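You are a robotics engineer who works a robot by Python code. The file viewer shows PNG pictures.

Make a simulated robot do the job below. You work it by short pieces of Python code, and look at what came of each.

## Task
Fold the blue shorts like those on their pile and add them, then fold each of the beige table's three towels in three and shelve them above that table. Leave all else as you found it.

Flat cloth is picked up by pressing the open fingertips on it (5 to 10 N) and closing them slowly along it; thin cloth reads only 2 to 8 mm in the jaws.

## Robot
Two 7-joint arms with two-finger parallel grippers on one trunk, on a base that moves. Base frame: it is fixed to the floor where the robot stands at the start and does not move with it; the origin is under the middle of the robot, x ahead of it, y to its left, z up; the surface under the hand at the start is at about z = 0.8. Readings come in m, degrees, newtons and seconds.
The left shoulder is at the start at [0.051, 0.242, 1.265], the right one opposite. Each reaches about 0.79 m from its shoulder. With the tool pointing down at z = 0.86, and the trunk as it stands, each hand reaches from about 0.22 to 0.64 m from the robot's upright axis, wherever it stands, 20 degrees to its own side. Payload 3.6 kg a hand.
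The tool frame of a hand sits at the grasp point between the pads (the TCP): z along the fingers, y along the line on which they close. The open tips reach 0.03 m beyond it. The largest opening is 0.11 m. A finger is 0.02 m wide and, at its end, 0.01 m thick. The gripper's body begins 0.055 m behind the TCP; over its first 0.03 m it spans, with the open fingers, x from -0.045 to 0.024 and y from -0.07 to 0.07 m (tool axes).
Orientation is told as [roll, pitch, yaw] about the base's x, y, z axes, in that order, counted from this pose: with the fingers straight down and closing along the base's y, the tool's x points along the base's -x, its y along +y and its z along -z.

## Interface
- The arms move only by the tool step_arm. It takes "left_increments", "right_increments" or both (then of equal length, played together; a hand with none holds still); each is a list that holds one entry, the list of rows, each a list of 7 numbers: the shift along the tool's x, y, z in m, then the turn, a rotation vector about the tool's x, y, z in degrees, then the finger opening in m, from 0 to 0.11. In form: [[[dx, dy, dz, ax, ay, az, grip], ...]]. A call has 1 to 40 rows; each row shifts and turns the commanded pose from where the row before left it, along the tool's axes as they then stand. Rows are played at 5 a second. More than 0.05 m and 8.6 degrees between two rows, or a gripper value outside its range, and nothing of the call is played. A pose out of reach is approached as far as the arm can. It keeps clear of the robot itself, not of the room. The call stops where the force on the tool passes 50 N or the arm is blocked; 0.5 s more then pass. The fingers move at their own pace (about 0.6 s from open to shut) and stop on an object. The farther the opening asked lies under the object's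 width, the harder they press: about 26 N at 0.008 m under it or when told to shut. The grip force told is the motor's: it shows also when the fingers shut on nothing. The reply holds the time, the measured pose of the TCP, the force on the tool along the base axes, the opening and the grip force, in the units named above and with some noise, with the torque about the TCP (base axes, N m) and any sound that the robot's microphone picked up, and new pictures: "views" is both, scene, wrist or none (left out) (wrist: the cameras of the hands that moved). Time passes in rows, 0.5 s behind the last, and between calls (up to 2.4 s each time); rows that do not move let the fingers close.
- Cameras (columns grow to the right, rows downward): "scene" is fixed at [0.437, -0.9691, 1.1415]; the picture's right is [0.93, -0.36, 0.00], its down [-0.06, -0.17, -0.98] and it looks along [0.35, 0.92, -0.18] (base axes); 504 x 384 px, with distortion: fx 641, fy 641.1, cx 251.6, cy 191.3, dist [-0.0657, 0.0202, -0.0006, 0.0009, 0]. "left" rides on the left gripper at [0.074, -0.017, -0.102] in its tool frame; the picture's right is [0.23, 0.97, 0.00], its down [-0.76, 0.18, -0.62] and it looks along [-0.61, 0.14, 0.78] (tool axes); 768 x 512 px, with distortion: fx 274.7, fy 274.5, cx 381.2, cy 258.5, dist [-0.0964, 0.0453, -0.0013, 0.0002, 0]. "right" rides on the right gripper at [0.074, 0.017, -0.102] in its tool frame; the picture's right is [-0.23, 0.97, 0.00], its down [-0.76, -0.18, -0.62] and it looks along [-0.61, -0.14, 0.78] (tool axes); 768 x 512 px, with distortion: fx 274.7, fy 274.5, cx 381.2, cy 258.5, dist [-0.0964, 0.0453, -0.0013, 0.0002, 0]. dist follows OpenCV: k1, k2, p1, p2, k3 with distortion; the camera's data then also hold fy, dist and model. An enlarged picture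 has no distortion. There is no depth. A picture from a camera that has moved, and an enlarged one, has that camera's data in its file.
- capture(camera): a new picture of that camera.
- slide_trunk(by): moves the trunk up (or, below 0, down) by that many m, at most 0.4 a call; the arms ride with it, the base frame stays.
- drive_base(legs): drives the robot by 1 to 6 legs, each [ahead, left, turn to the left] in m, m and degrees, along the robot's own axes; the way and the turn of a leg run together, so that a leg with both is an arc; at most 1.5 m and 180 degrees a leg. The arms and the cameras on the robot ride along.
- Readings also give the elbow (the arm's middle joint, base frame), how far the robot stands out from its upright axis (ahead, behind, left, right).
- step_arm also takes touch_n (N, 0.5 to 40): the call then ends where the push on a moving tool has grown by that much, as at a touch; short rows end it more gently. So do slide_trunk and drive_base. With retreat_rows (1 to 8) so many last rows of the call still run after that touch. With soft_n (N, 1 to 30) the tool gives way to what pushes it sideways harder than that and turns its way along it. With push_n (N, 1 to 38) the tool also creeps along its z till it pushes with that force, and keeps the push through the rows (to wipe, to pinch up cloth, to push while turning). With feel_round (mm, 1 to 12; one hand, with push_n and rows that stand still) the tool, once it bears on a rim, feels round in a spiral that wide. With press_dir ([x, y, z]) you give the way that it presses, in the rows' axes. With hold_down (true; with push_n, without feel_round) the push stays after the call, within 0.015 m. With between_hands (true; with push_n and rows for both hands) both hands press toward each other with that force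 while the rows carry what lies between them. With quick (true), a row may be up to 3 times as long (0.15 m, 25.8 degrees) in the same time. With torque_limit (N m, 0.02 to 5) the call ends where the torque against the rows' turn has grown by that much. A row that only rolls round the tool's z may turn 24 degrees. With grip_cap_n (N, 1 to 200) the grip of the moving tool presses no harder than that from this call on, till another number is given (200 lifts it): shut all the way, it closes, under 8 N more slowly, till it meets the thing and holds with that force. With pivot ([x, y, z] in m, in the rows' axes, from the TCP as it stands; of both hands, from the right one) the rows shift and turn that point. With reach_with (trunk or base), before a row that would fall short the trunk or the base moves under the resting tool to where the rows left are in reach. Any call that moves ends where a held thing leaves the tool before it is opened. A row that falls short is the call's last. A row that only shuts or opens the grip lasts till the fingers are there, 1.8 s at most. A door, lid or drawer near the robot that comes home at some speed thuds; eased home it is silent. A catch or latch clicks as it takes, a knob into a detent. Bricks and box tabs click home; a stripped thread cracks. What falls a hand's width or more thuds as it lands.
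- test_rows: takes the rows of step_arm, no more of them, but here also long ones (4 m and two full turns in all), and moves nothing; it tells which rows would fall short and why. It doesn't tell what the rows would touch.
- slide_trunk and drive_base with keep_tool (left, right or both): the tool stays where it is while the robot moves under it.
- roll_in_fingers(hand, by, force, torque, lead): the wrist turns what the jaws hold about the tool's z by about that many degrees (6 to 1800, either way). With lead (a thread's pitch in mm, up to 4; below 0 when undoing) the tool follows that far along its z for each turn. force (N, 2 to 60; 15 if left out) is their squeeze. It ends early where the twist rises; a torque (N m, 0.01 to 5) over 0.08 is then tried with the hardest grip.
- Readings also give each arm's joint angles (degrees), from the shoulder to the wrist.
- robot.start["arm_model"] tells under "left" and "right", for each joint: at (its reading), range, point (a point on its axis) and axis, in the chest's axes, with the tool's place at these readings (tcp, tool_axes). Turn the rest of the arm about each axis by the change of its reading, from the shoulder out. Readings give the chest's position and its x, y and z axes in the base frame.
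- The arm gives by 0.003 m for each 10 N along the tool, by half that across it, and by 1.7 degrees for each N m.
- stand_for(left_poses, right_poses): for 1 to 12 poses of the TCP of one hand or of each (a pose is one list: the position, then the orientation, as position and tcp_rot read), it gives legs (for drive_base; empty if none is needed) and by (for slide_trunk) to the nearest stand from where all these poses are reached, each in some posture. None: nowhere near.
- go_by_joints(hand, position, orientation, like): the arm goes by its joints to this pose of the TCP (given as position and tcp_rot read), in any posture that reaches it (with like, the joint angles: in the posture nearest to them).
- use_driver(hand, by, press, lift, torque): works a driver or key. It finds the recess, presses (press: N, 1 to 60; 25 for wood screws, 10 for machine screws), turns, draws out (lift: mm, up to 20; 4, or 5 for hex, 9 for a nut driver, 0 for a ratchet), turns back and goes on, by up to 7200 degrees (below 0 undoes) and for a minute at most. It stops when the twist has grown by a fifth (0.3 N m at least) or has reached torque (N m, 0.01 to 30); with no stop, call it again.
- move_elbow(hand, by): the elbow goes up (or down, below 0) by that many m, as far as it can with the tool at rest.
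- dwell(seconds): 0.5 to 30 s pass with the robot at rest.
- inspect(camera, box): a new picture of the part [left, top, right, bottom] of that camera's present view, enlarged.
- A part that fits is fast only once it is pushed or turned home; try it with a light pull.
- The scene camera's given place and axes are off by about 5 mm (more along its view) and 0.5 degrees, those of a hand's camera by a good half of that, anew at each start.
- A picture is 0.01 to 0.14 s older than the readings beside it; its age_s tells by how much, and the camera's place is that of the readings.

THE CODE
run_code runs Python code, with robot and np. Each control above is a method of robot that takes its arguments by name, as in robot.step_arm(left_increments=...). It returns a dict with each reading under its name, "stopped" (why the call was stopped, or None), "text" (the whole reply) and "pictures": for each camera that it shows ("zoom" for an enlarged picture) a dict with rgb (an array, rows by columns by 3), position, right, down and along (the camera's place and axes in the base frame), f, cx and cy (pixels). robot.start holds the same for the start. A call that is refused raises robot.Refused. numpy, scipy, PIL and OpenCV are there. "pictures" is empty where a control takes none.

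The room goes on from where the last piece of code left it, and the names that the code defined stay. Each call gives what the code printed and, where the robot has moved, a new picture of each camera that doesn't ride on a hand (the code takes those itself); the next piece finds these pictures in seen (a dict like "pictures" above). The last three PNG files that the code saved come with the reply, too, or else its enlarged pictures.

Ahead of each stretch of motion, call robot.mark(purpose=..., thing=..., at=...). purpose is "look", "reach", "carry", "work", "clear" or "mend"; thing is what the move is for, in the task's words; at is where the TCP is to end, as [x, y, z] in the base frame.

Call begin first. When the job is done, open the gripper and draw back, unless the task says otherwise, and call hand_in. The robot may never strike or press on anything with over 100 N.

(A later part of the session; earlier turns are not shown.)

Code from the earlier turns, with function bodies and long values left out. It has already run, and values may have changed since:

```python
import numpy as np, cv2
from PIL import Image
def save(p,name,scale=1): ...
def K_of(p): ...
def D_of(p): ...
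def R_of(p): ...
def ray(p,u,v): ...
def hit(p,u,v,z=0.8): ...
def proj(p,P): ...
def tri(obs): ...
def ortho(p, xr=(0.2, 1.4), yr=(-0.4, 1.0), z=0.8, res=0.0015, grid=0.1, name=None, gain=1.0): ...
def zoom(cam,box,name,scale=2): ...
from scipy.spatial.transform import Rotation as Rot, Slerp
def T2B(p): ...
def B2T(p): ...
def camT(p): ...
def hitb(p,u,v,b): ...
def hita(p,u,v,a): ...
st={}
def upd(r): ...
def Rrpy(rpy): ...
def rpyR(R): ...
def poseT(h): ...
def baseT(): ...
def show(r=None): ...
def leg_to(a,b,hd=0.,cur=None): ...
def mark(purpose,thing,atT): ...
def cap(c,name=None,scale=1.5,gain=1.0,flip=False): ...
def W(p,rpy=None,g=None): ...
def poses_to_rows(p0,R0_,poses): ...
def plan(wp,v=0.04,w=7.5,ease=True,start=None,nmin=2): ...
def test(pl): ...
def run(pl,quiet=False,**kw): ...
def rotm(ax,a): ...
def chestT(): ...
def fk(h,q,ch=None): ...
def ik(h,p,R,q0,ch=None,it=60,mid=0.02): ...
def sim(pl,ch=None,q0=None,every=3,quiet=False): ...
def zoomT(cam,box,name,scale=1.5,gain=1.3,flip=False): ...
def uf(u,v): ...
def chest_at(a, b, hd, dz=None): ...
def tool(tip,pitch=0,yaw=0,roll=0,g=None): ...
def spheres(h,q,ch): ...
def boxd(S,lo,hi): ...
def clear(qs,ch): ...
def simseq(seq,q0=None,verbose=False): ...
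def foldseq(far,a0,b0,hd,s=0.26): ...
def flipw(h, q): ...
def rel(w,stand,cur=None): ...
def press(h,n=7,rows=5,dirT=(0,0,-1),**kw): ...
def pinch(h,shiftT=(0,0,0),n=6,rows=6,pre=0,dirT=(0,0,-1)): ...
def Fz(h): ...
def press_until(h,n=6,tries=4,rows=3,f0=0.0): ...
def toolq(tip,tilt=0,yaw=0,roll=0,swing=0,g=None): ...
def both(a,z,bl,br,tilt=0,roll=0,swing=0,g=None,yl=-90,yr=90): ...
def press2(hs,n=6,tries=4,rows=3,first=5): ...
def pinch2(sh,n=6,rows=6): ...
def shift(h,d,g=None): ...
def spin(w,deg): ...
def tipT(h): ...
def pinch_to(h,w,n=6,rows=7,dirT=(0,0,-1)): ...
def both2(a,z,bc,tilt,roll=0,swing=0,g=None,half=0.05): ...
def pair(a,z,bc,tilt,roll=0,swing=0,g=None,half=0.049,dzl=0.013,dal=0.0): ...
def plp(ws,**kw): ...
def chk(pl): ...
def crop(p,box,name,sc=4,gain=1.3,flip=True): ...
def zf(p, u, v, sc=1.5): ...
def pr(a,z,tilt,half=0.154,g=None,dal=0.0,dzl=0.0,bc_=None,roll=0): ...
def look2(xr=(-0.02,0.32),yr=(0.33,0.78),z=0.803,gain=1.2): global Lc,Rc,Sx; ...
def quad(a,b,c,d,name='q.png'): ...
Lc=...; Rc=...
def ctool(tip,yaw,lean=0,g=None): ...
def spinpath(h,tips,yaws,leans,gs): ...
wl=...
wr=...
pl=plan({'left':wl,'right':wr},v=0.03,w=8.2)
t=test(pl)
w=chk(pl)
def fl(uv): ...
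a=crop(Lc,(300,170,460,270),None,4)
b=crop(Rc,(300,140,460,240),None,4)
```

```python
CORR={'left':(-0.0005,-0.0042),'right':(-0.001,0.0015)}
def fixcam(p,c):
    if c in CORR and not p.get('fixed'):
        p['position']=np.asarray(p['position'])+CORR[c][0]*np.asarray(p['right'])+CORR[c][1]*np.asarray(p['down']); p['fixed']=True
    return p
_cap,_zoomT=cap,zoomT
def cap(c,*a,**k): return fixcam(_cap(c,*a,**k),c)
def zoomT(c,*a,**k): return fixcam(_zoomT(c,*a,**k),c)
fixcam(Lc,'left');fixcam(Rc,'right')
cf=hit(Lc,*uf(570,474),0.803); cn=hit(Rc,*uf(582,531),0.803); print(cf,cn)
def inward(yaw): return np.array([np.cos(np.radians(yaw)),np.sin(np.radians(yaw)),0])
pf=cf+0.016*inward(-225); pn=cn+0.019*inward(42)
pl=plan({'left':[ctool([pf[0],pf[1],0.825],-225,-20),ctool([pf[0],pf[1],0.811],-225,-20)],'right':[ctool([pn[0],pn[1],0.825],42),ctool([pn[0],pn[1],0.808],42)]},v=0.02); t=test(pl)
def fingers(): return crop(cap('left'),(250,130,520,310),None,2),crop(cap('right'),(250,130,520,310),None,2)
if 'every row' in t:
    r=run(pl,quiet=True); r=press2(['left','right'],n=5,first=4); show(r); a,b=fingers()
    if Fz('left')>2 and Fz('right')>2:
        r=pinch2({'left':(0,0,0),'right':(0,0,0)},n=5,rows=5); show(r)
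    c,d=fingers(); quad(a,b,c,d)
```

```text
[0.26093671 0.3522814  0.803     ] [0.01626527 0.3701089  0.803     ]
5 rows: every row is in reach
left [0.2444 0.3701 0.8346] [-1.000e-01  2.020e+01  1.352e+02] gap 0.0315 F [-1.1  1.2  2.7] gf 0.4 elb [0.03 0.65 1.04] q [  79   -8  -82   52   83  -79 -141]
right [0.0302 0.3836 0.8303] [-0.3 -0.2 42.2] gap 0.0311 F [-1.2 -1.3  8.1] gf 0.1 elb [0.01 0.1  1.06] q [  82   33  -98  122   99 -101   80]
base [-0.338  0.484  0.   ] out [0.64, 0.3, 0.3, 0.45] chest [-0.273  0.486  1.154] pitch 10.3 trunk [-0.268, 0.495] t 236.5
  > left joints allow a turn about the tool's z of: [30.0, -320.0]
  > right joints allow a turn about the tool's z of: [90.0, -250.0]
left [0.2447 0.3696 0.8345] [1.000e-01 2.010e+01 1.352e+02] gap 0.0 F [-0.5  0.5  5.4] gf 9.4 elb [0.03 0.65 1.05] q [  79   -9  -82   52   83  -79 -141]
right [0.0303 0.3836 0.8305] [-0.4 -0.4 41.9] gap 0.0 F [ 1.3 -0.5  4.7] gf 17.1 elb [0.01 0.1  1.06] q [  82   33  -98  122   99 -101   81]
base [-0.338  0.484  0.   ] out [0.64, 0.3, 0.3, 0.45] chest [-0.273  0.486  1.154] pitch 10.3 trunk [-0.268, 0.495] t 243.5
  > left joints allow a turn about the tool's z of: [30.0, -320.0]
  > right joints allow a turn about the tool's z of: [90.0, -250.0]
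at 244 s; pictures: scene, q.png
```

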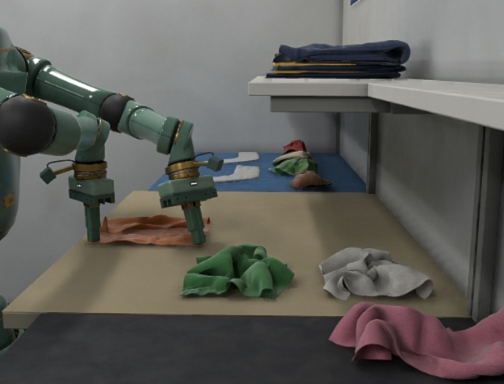

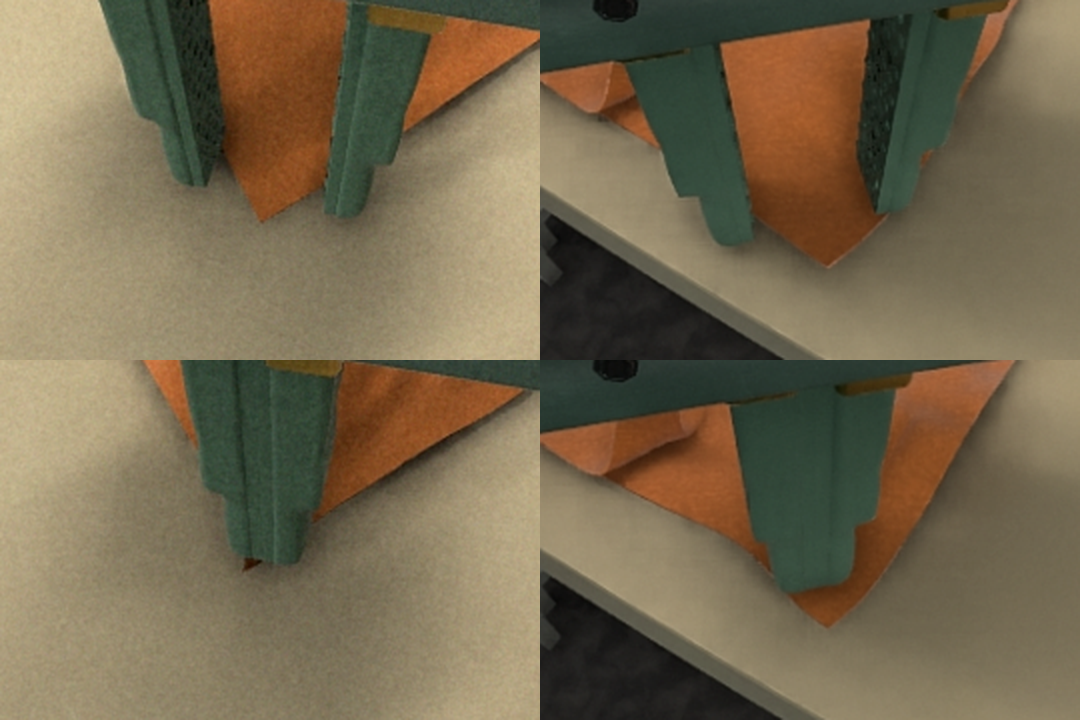

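```python
print(poseT('left')); print(poseT('right')); print(baseT())
```

```text
(array([0.24466918, 0.36964777, 0.8345    ]), array([[ 0.6663538 , -0.70505874,  0.24262067],
       [-0.66171794, -0.70914702, -0.24339244],
       [ 0.34365969,  0.00163903, -0.93909282]]))
(array([0.03031173, 0.38358818, 0.8305    ]), array([[-7.44293408e-01, -6.67780005e-01,  9.85841892e-03],
       [-6.67816281e-01,  7.44325957e-01, -5.34033359e-04],
       [-6.98126030e-03, -6.98109017e-03, -9.99951262e-01]]))
[-0.33762537  0.48379479  0.        ]
at 244 s; pictures: none, as the robot has not moved
```

```python
look2(xr=(-0.04,0.34),yr=(0.28,0.66))
```

```text
at 244 s; pictures: l.png, r.png, o.png
```

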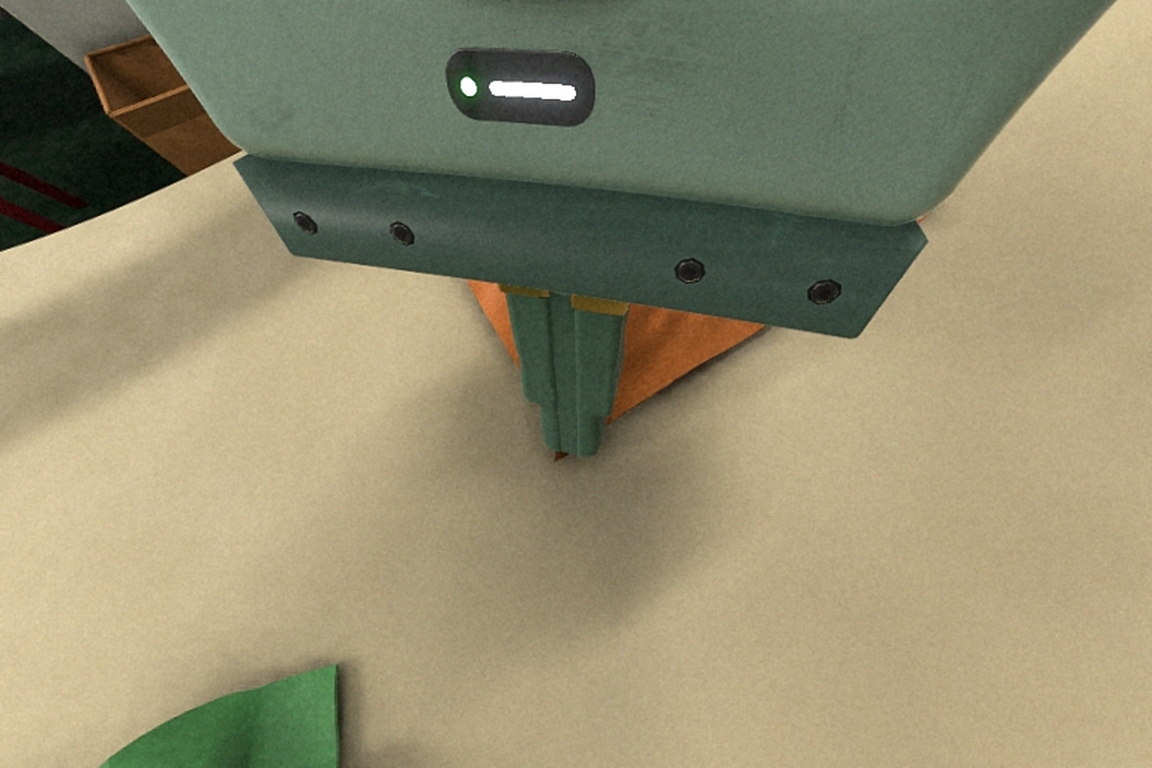

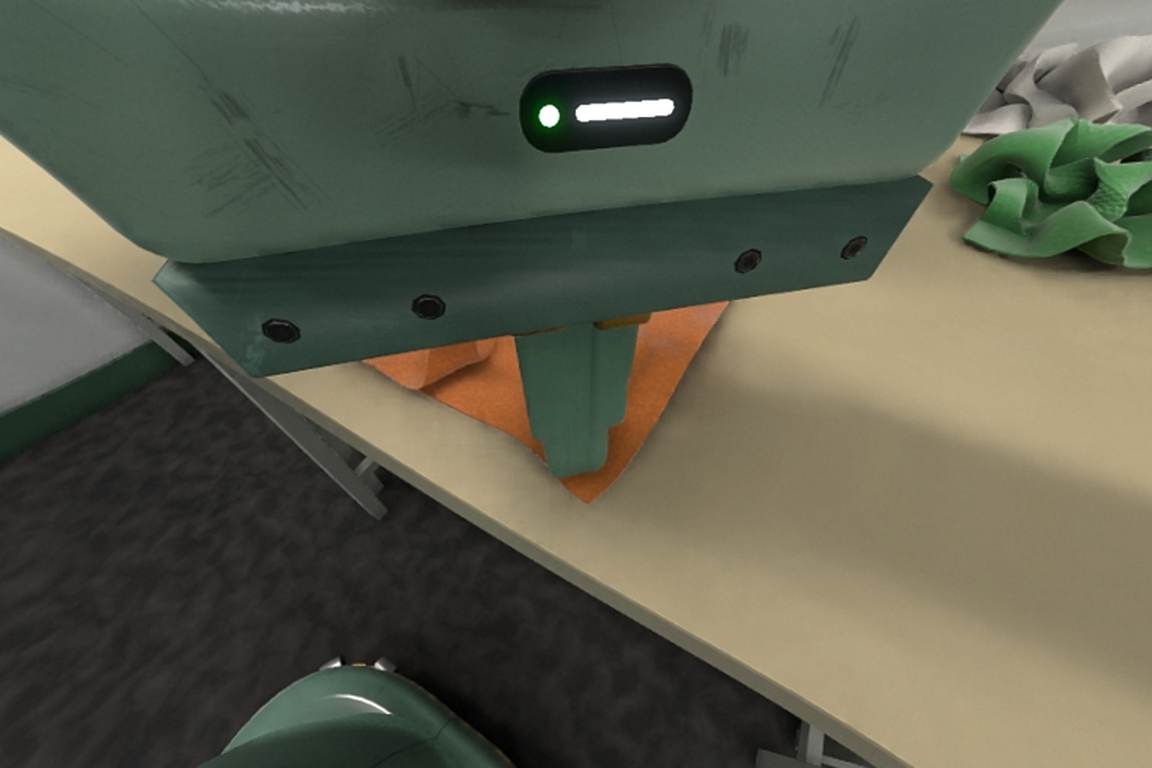

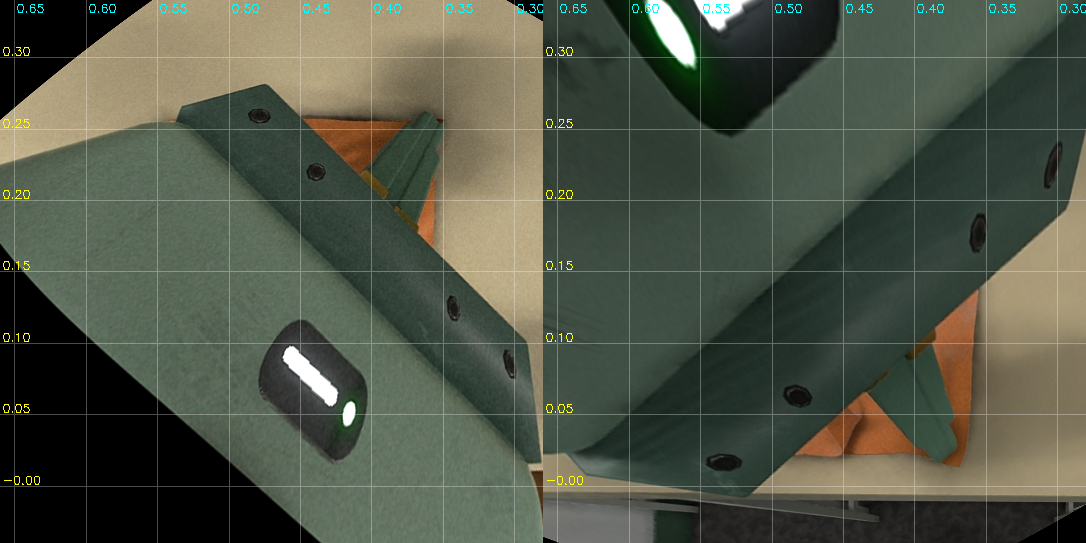

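```python
for ln in (-8,-12,-16):
    L1=ctool([0.248,0.365,0.825],-210,-18,0.02); L2=ctool([0.241,0.369,0.812],-182,ln,0.042); L3=ctool([0.241,0.369,0.803],-182,ln,0.042)
    R1=ctool([0.031,0.384,0.820],30,0,0.02); R2=ctool([0.031,0.383,0.812],-6,0,0.042); R3=ctool([0.031,0.383,0.803],-6,0,0.042)
    pl=plan({'left':[shift('left',[0,0,0.008],0.0),L1,L2,L3],'right':[shift('right',[0,0,0.008],0.0),R1,R2,R3]},v=0.012)
    print(ln,len(pl['left']),test(pl)[:400]); print(chk(pl))
```

```text
11 rows: left hand would fall short: row 11 (row 11: joint 2 at its end (1 is at the shoulder); short by 0.005 m and 0.0 degrees; the last pose is in reach with the trunk moved by -0.1 m; with reach_with the robot looks for a place from which the rows are in reach)
-8 11 left hand would fall short: row 11 (row 11: joint 2 at its end (1 is at the shoulder); short by 0.005 m and 0.0 degrees; the last pose is in reach with the trunk moved by -0.1 m; with reach_with the robot looks for a place from which the rows are in reach)
{'err': 0.005, 'ang': 0.554, 'arms': 0.035, 'shelf': 0.114, 'table': 0.079, 'elbow': 31.836, 'lim': 2.0}
{'err': 0.005, 'ang': 0.554, 'arms': 0.035, 'shelf': 0.114, 'table': 0.079, 'elbow': 31.836, 'lim': 2.0}
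11 rows: every row is in reach
-12 11 every row is in reach
{'err': 0.0, 'ang': 0.003, 'arms': 0.029, 'shelf': 0.114, 'table': 0.076, 'elbow': 36.571, 'lim': 3.271}
{'err': 0.0, 'ang': 0.003, 'arms': 0.029, 'shelf': 0.114, 'table': 0.076, 'elbow': 36.571, 'lim': 3.271}
11 rows: every row is in reach
-16 11 every row is in reach
{'err': 0.0, 'ang': 0.002, 'arms': 0.028, 'shelf': 0.114, 'table': 0.073, 'elbow': 44.593, 'lim': 6.405}
{'err': 0.0, 'ang': 0.002, 'arms': 0.028, 'shelf': 0.114, 'table': 0.073, 'elbow': 44.593, 'lim': 6.405}
at 244 s; pictures: scene
```

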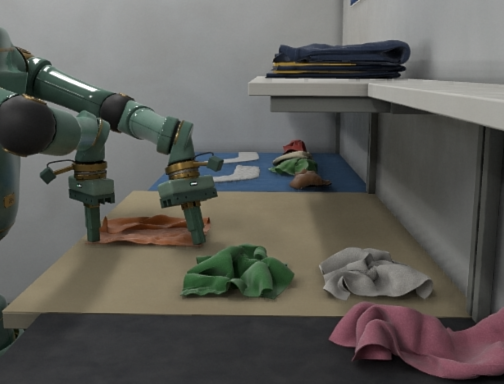

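```python
ln=-13
L1=ctool([0.248,0.365,0.822],-210,-18,0.02); L2=ctool([0.241,0.369,0.816],-184,ln,0.042); L3=ctool([0.241,0.369,0.810],-184,ln,0.042)
R1=ctool([0.031,0.384,0.818],30,0,0.02); R2=ctool([0.031,0.383,0.813],-6,0,0.042); R3=ctool([0.031,0.383,0.806],-6,0,0.042)
pl=plan({'left':[shift('left',[0,0,0.008],0.0),L1,L2,L3],'right':[shift('right',[0,0,0.008],0.0),R1,R2,R3]},v=0.012)
mark('mend','orange towel: pinch its right short edge again',[0.241,0.369,0.84])
r=run(pl)
look2(xr=(-0.04,0.34),yr=(0.28,0.66))
```

```text
left [0.234  0.369  0.8375] [ -0.3  13.  176.2] gap 0.043 F [ 0.5 -0.2 -0.6] gf 0.0 elb [0.02 0.6  1.06] q [ 81 -18 -83  41  85 -93 -95]
right [0.0309 0.382  0.8337] [-0.1  0.4 -5.9] gap 0.0428 F [-0.1 -0.3  0.9] gf 0.3 elb [0.01 0.1  1.08] q [  87   33 -101  122  100  -97  127]
base [-0.338  0.484  0.   ] out [0.64, 0.3, 0.31, 0.45] chest [-0.272  0.486  1.154] pitch 10.3 trunk [-0.268, 0.495] t 246.4
  > left joints allow a turn about the tool's z of: [70.0, -270.0]
  > right joints allow a turn about the tool's z of: [40.0, -300.0]
at 246 s; pictures: scene, l.png, r.png, o.png
```

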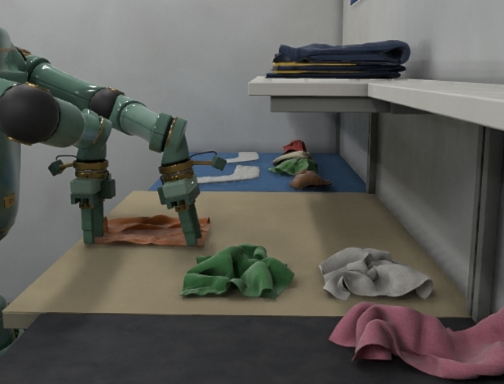

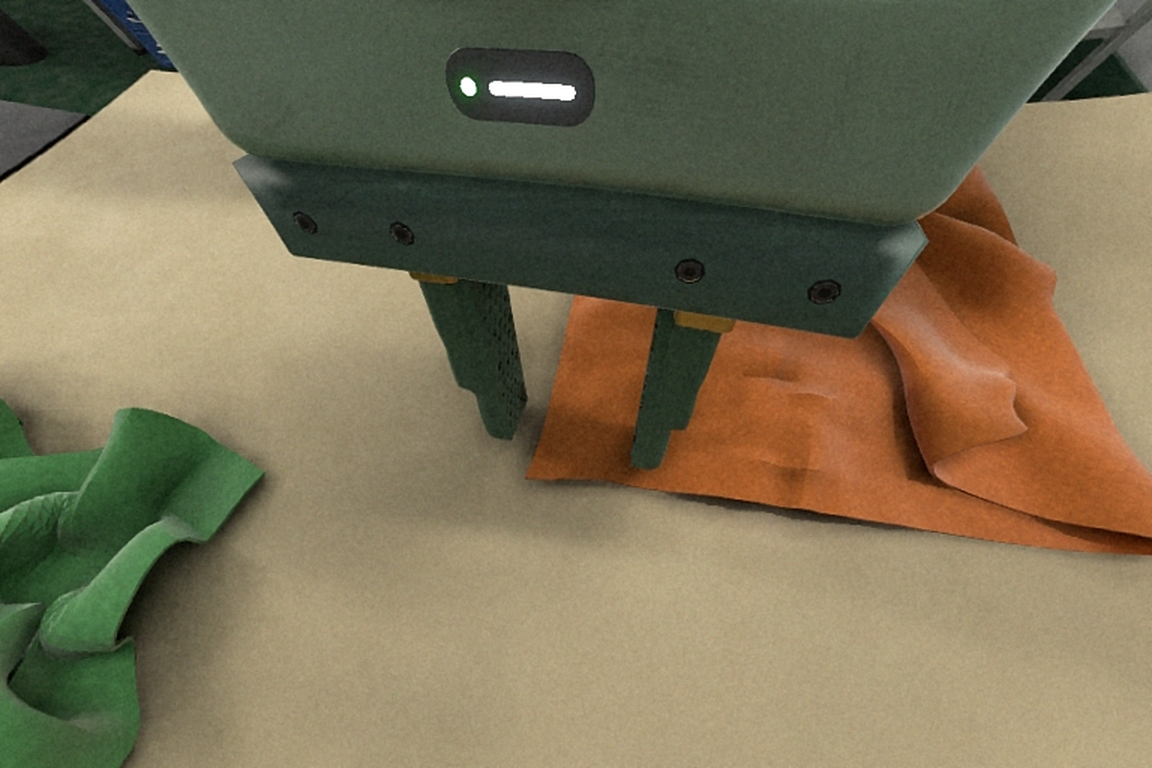

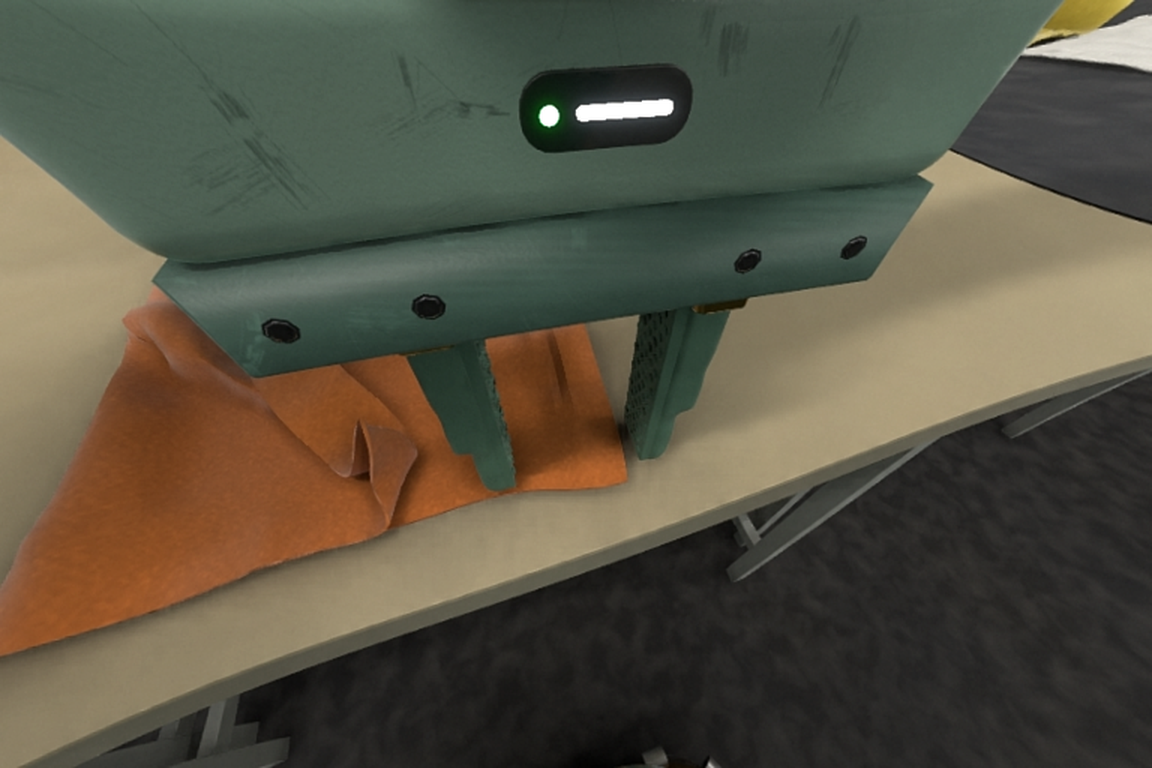

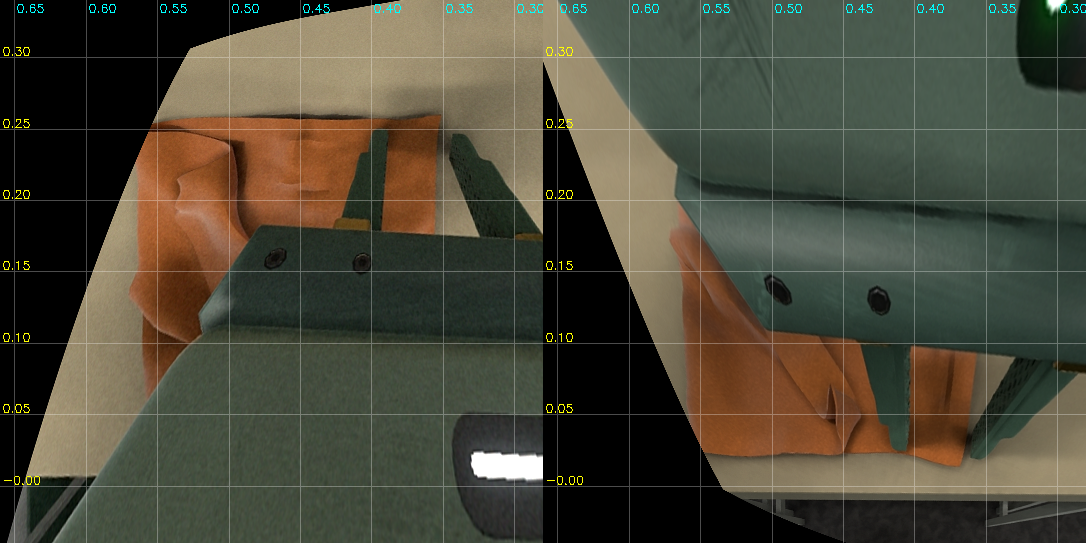

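```python
pl=plan({'left':[shift('left',[0.002,0.001,-0.002])],'right':[shift('right',[0.002,0.001,-0.002])]},v=0.01,nmin=1,ease=False)
mark('reach','orange towel: the two corners of its right short edge',[0.236,0.378,0.832])
r=run(pl,quiet=True)
r=press2(['left','right'],n=6); show(r)
if Fz('left')>2.5 and Fz('right')>3:
    r=pinch2({'left':[0,0.008,0],'right':[0.001,0.008,0]},n=6,rows=6); show(r)
look2(xr=(-0.04,0.34),yr=(0.28,0.66))
```

```text
left [0.2364 0.3698 0.8334] [ -0.6  13.1 176.1] gap 0.043 F [-0.2  0.2  5.7] gf 0.1 elb [0.02 0.6  1.06] q [ 81 -19 -83  38  84 -92 -97]
right [0.0327 0.3837 0.8301] [ 0.3  0.3 -5.9] gap 0.0401 F [-0.5  0.4  5.9] gf 0.7 elb [0.01 0.1  1.08] q [  86   32 -101  121   99  -96  126]
base [-0.338  0.484  0.   ] out [0.65, 0.3, 0.31, 0.45] chest [-0.273  0.486  1.154] pitch 10.3 trunk [-0.268, 0.495] t 248.4
  > left joints allow a turn about the tool's z of: [70.0, -270.0]
  > right joints allow a turn about the tool's z of: [40.0, -300.0]
left [0.2367 0.3755 0.8339] [-1.00e-01  1.29e+01  1.76e+02] gap 0.0025 F [ 1.4 -2.7  4.8] gf 24.5 elb [0.02 0.61 1.06] q [ 81 -17 -83  42  85 -92 -96]
right [0.0333 0.3895 0.8301] [ 0.1  0.3 -5.8] gap 0.0025 F [-1.4 -3.5  8.3] gf 26.3 elb [0.02 0.11 1.08] q [  86   31 -101  120  100  -97  127]
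base [-0.338  0.484  0.   ] out [0.65, 0.3, 0.31, 0.44] chest [-0.273  0.485  1.154] pitch 10.3 trunk [-0.268, 0.495] t 250.2
  > left joints allow a turn about the tool's z of: [70.0, -270.0]
  > right joints allow a turn about the tool's z of: [40.0, -300.0]
at 250 s; pictures: scene, l.png, r.png, o.png
```

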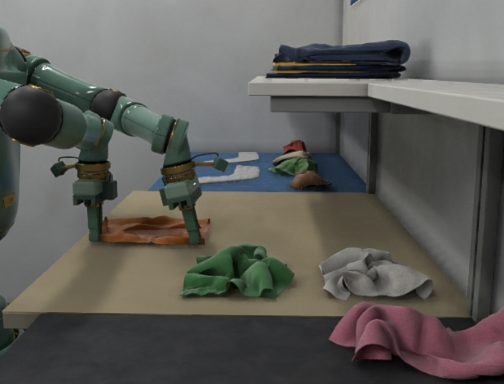

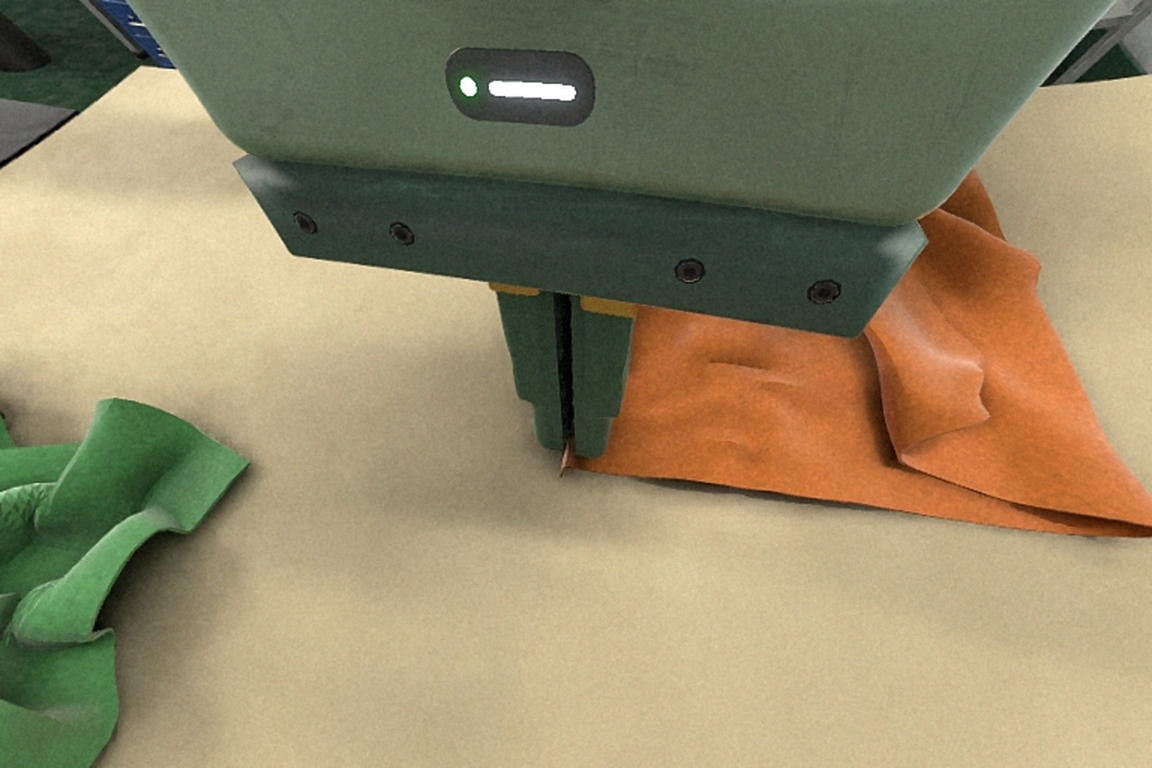

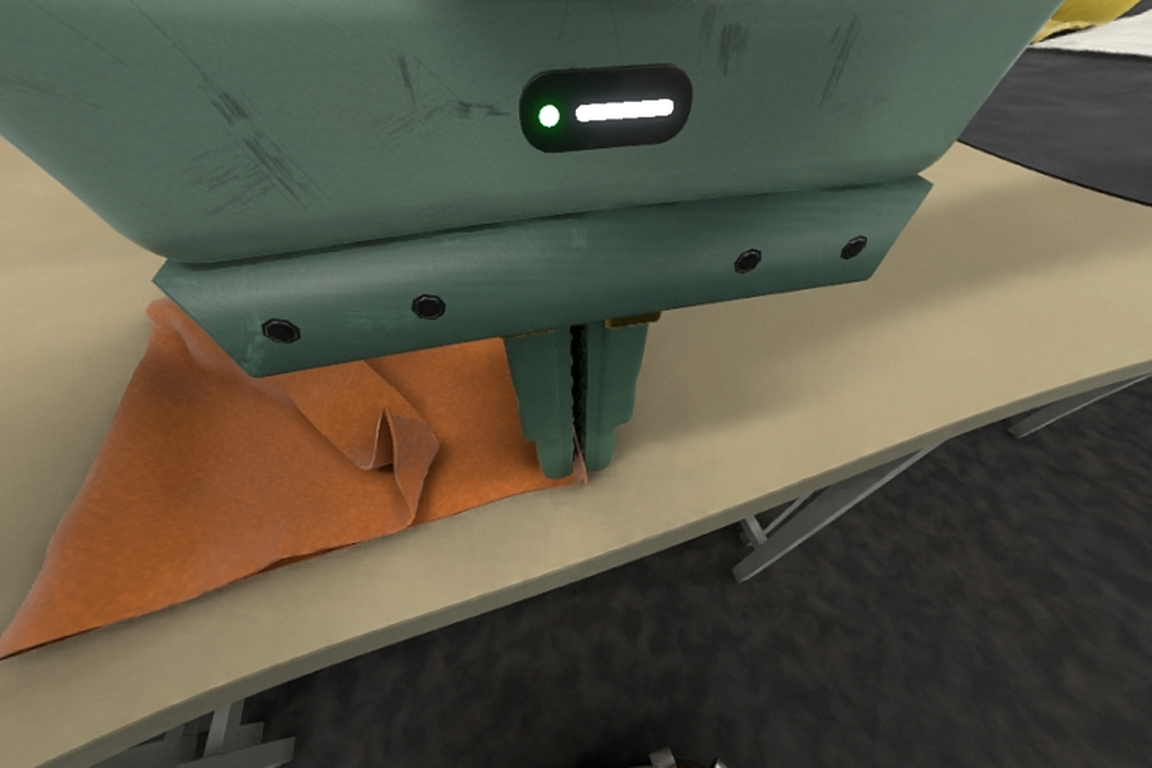

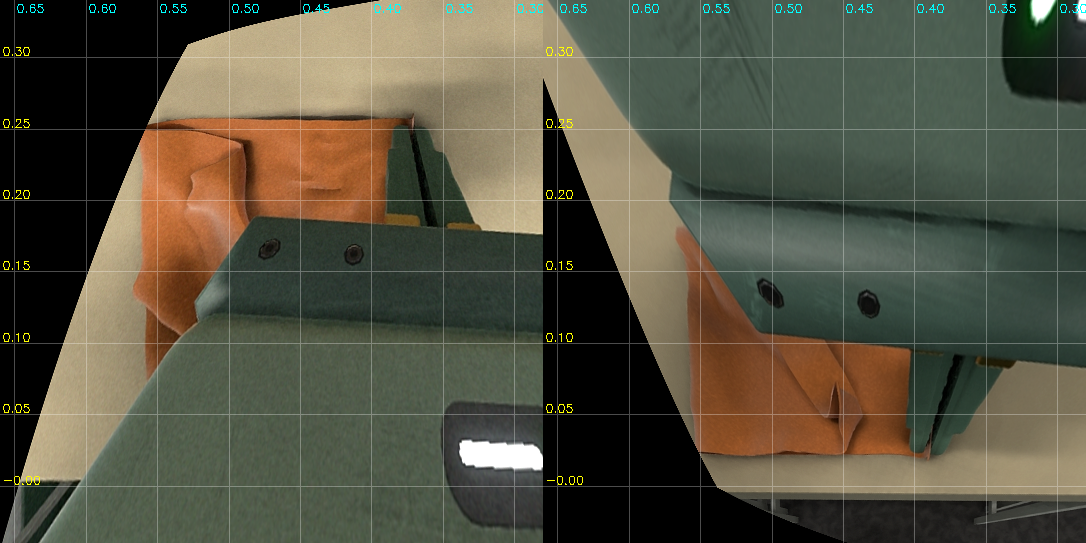

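```python
def duo(c,phi,z,half,tilt=0,ll=0,lr=0,g=None,dz=0.002,yl=-180,yr=0):
    """two hands on a line through c at angle phi (right->left); tilt forward about the line; ll/lr lean about closing axis"""
    u=np.array([np.cos(np.radians(phi)),np.sin(np.radians(phi)),0.])
    Rt=Rot.from_rotvec(-np.radians(tilt)*u).as_matrix()
    out={}
    for h,s,y0,ln in (('left',1,yl,ll),('right',-1,yr,lr)):
        tip=np.array([c[0],c[1],z+s*dz/2])+s*half*u
        R=Rt@Rrpy([0,-ln,y0+phi]); out[h]=(tip-0.03*R[:,2],R,g)
    return out
print(tipT('left'),tipT('right'))
ws=[duo((0.135,0.395),-2,0.86,0.105,0,-12),duo((0.135,0.43),22,0.97,0.105,8,-8),duo((0.17,0.465),58,1.09,0.105,22,-4),duo((0.215,0.484),90,1.155,0.105,35,0)]
pl=plp(ws,0.04,7.5)
print(test(pl)[:500]); chk(pl)
```

```text
[0.24336562 0.37504535 0.80465721] [0.03316539 0.38952659 0.80010046]
Traceback (most recent call last):
  File "code90", line 13, in <module>
    pl=plp(ws,0.04,7.5)
TypeError: plp() takes 1 positional argument but 3 were given
at 250 s; pictures: none, as the robot has not moved
```

```python
def P2(ws,v=0.04,w=7.5,**k): return plan({h:[x[h] for x in ws] for h in ws[0]},v=v,w=w,**k)
pl=P2(ws)
print(test(pl)[:500]); chk(pl)
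print([round(float(np.linalg.norm((l[0]+0.03*l[1][:,2])-(r_[0]+0.03*r_[1][:,2]))),3) for l,r_ in zip(pl['left'],pl['right'])])
```

```text
17 rows: every row is in reach
every row is in reach
{'err': 0.0, 'ang': 0.002, 'arms': 0.034, 'shelf': 0.047, 'table': 0.094, 'elbow': 44.976, 'lim': 7.743}
[0.211, 0.211, 0.208, 0.206, 0.208, 0.21, 0.212, 0.211, 0.211, 0.211, 0.21, 0.209, 0.208, 0.208, 0.209, 0.21, 0.21]
at 250 s; pictures: scene
```

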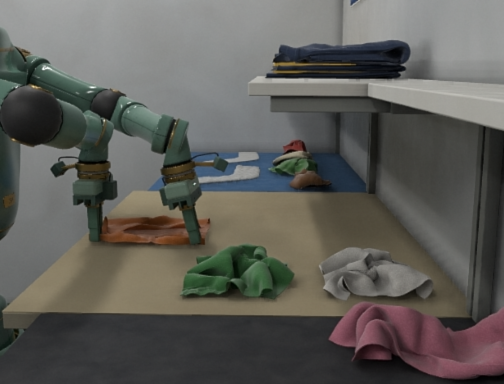

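```python
mark('work','orange towel: lift it by its short edge so that it hangs flat',[0.198,0.484,1.18])
r=run(pl)
S=zoomT('scene',(40,20,280,270),'s.png',4,1.2)
Lc=cap('left','l.png',gain=1.3,flip=True);Rc=cap('right','r.png',gain=1.3,flip=True)
```

```text
left [0.1984 0.5911 1.1779] [ 34.8   0.3 -90.1] gap 0.0025 F [ 0.3  0.4 -1.3] gf 24.8 elb [0.01 0.86 1.26] q [ 123   30  -83  105  118 -115   22]
right [0.1981 0.3813 1.1763] [-35.    0.1  89.8] gap 0.0025 F [-0.5  0.5  0. ] gf 26.1 elb [0.04 0.13 1.19] q [ 106   25  -63  105  121 -140   33]
base [-0.338  0.484  0.   ] out [0.56, 0.3, 0.44, 0.42] chest [-0.273  0.486  1.155] pitch 10.3 trunk [-0.268, 0.495] t 254.1
  > left joints allow a turn about the tool's z of: [220.0, -180.0]
  > right joints allow a turn about the tool's z of: [180.0, -220.0]
at 256 s; pictures: scene, l.png, r.png
```

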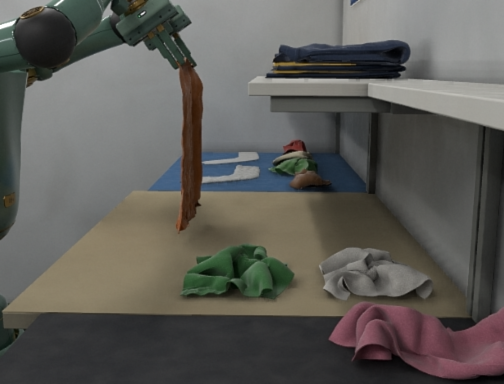

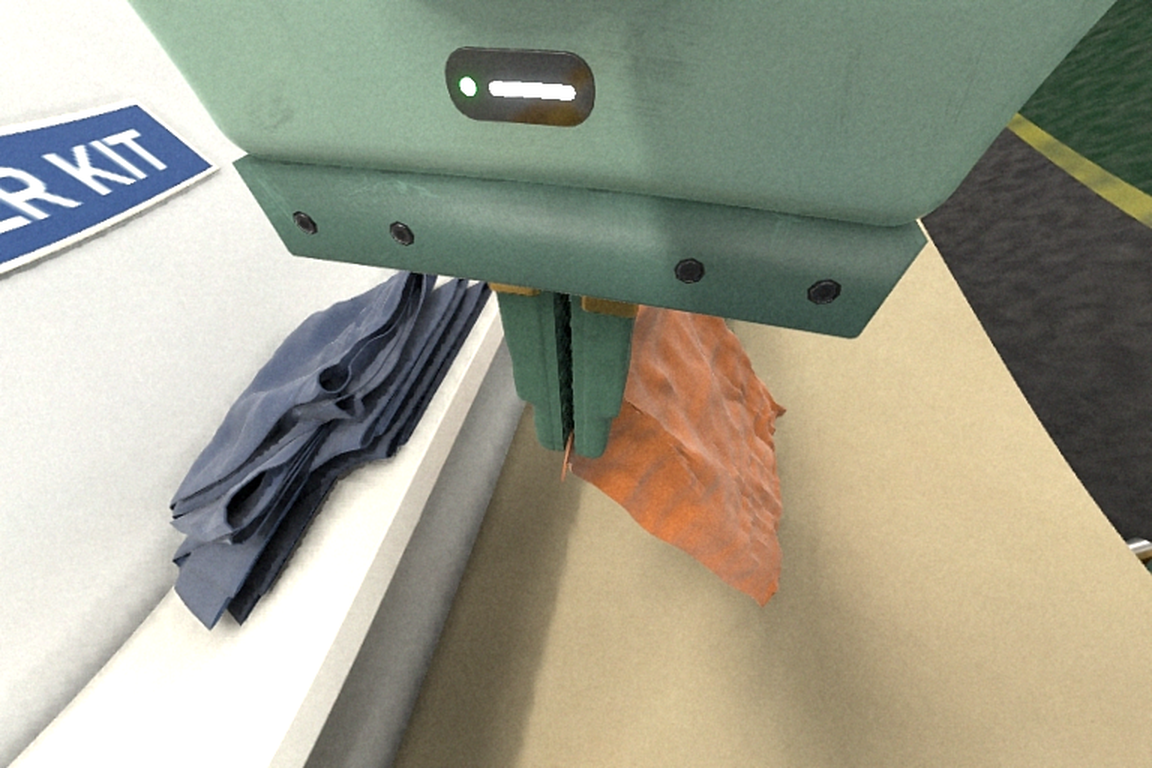

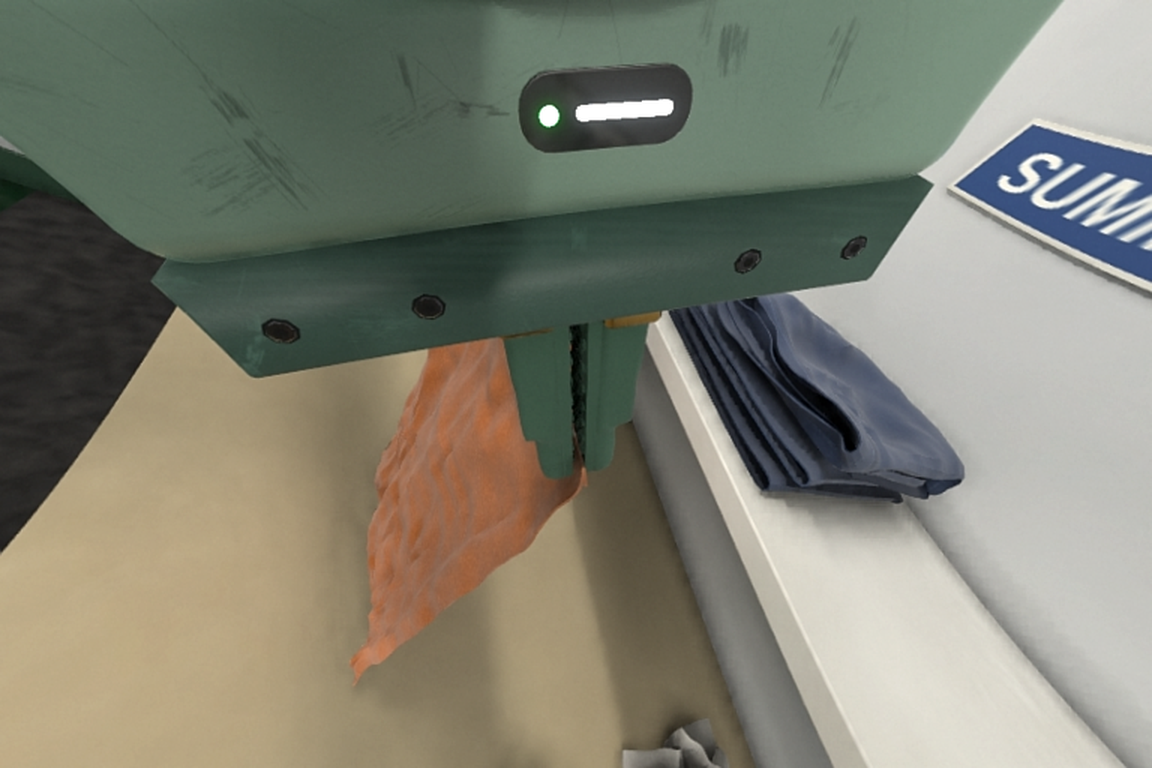

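```python
S=zoomT('scene',(130,40,250,250),'s.png',4,1.3)
p=seen['scene']
Sx=cap('scene')
for (u,v) in ((179,232),(198,205),(190,66)):
    for b in (0.365,0.606): print((u,v),b,hitb(Sx,u,v,b).round(3))
```

```text
(179, 232) 0.365 [0.206 0.365 0.828]
(179, 232) 0.606 [0.172 0.606 0.767]
(198, 205) 0.365 [0.245 0.365 0.883]
(198, 205) 0.606 [0.219 0.606 0.833]
(190, 66) 0.365 [0.234 0.365 1.154]
(190, 66) 0.606 [0.205 0.606 1.156]
at 256 s; pictures: none, as the robot has not moved
```

```python
def sbs(a,z,tilt,half=0.105,bc=0.485,g=None,dz=0.002): return duo((a,bc),90,z,half,tilt,g=g,dz=dz)
ws=[sbs(0.238,1.140,31),sbs(0.228,1.122,27),sbs(0.165,1.098,19),sbs(0.085,1.044,8),sbs(0.025,0.983,-2),sbs(-0.028,0.924,-9),sbs(-0.048,0.892,-11),sbs(-0.030,0.870,-11),sbs(0.005,0.858,-11),sbs(0.035,0.842,-10)]
pl=P2(ws,v=0.024)
print(test(pl)[:500]); chk(pl)
```

```text
23 rows: every row is in reach
every row is in reach
{'err': 0.0, 'ang': 0.001, 'arms': 0.117, 'shelf': 0.13, 'table': 0.109, 'elbow': 97.367, 'lim': 9.533}
at 256 s; pictures: scene
```

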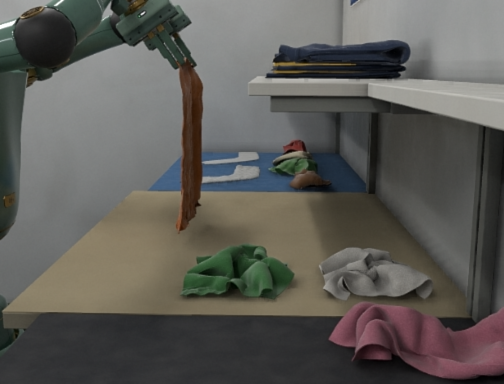

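```python
pl=P2(ws[:6],v=0.024)
mark('work','orange towel: lay it flat toward the front edge',[-0.023,0.485,0.954])
r=run(pl)
S=zoomT('scene',(20,130,240,280),'s.png',4,1.2)
Lc=cap('left',None);Rc=cap('right',None)
a_=ortho(Lc,xr=(-0.08,0.30),yr=(0.30,0.68),z=0.803,res=0.0007,grid=0.05,gain=1.2);b_=ortho(Rc,xr=(-0.08,0.30),yr=(0.30,0.68),z=0.803,res=0.0007,grid=0.05,gain=1.2)
Image.fromarray(np.hstack([a_,b_])).save('o.png')
```

```text
left [-0.0228  0.5884  0.954 ] [ -8.8  -0.4 -89.8] gap 0.0025 F [ 0.6 -0.6  0. ] gf 24.8 elb [0.02 0.88 1.17] q [ 104   34  -96  133  129 -100   39]
right [-0.0229  0.3796  0.9532] [ 9.  0. 90.] gap 0.0025 F [ 0.2 -0.1  0.6] gf 26.0 elb [0.01 0.09 1.09] q [  87   34  -79  133  135 -122   51]
base [-0.338  0.484  0.   ] out [0.43, 0.3, 0.46, 0.46] chest [-0.273  0.486  1.155] pitch 10.3 trunk [-0.268, 0.495] t 260.2
  > left joints allow a turn about the tool's z of: [250.0, -190.0]
  > right joints allow a turn about the tool's z of: [190.0, -250.0]
at 260 s; pictures: scene, o.png
```

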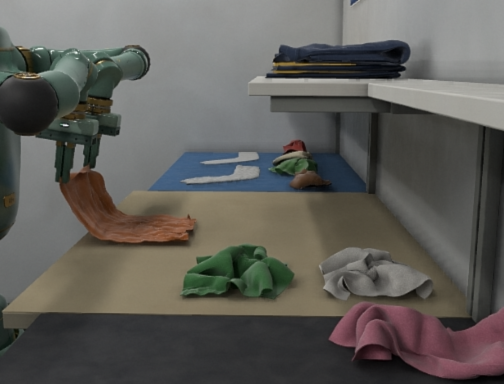

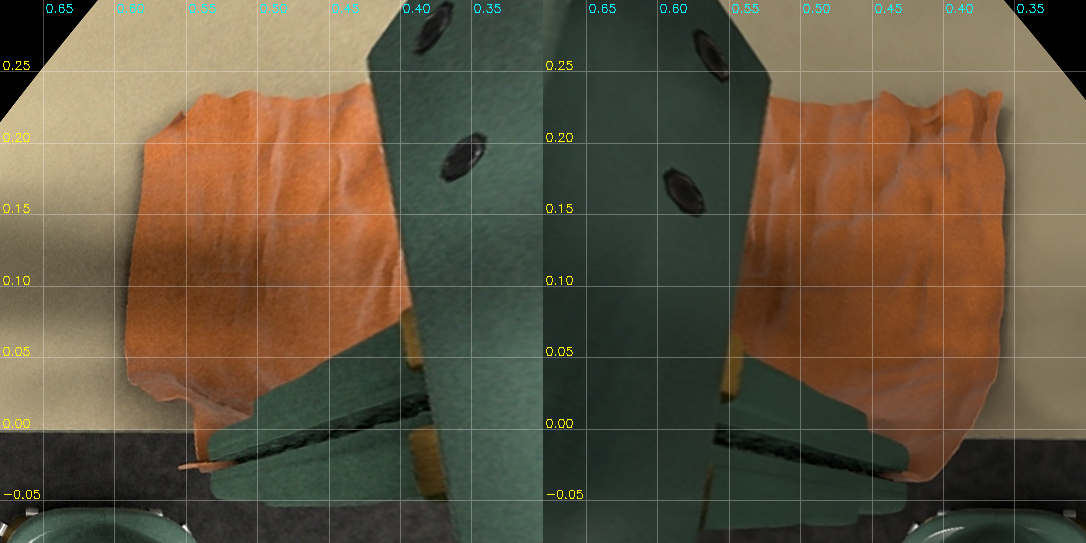

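```python
S=zoomT('scene',(40,150,220,260),'s.png',5,1.2)
Lc=cap('left','l.png',gain=1.2,flip=True);Rc=cap('right','r.png',gain=1.2,flip=True)
```

```text
at 260 s; pictures: l.png, r.png
```

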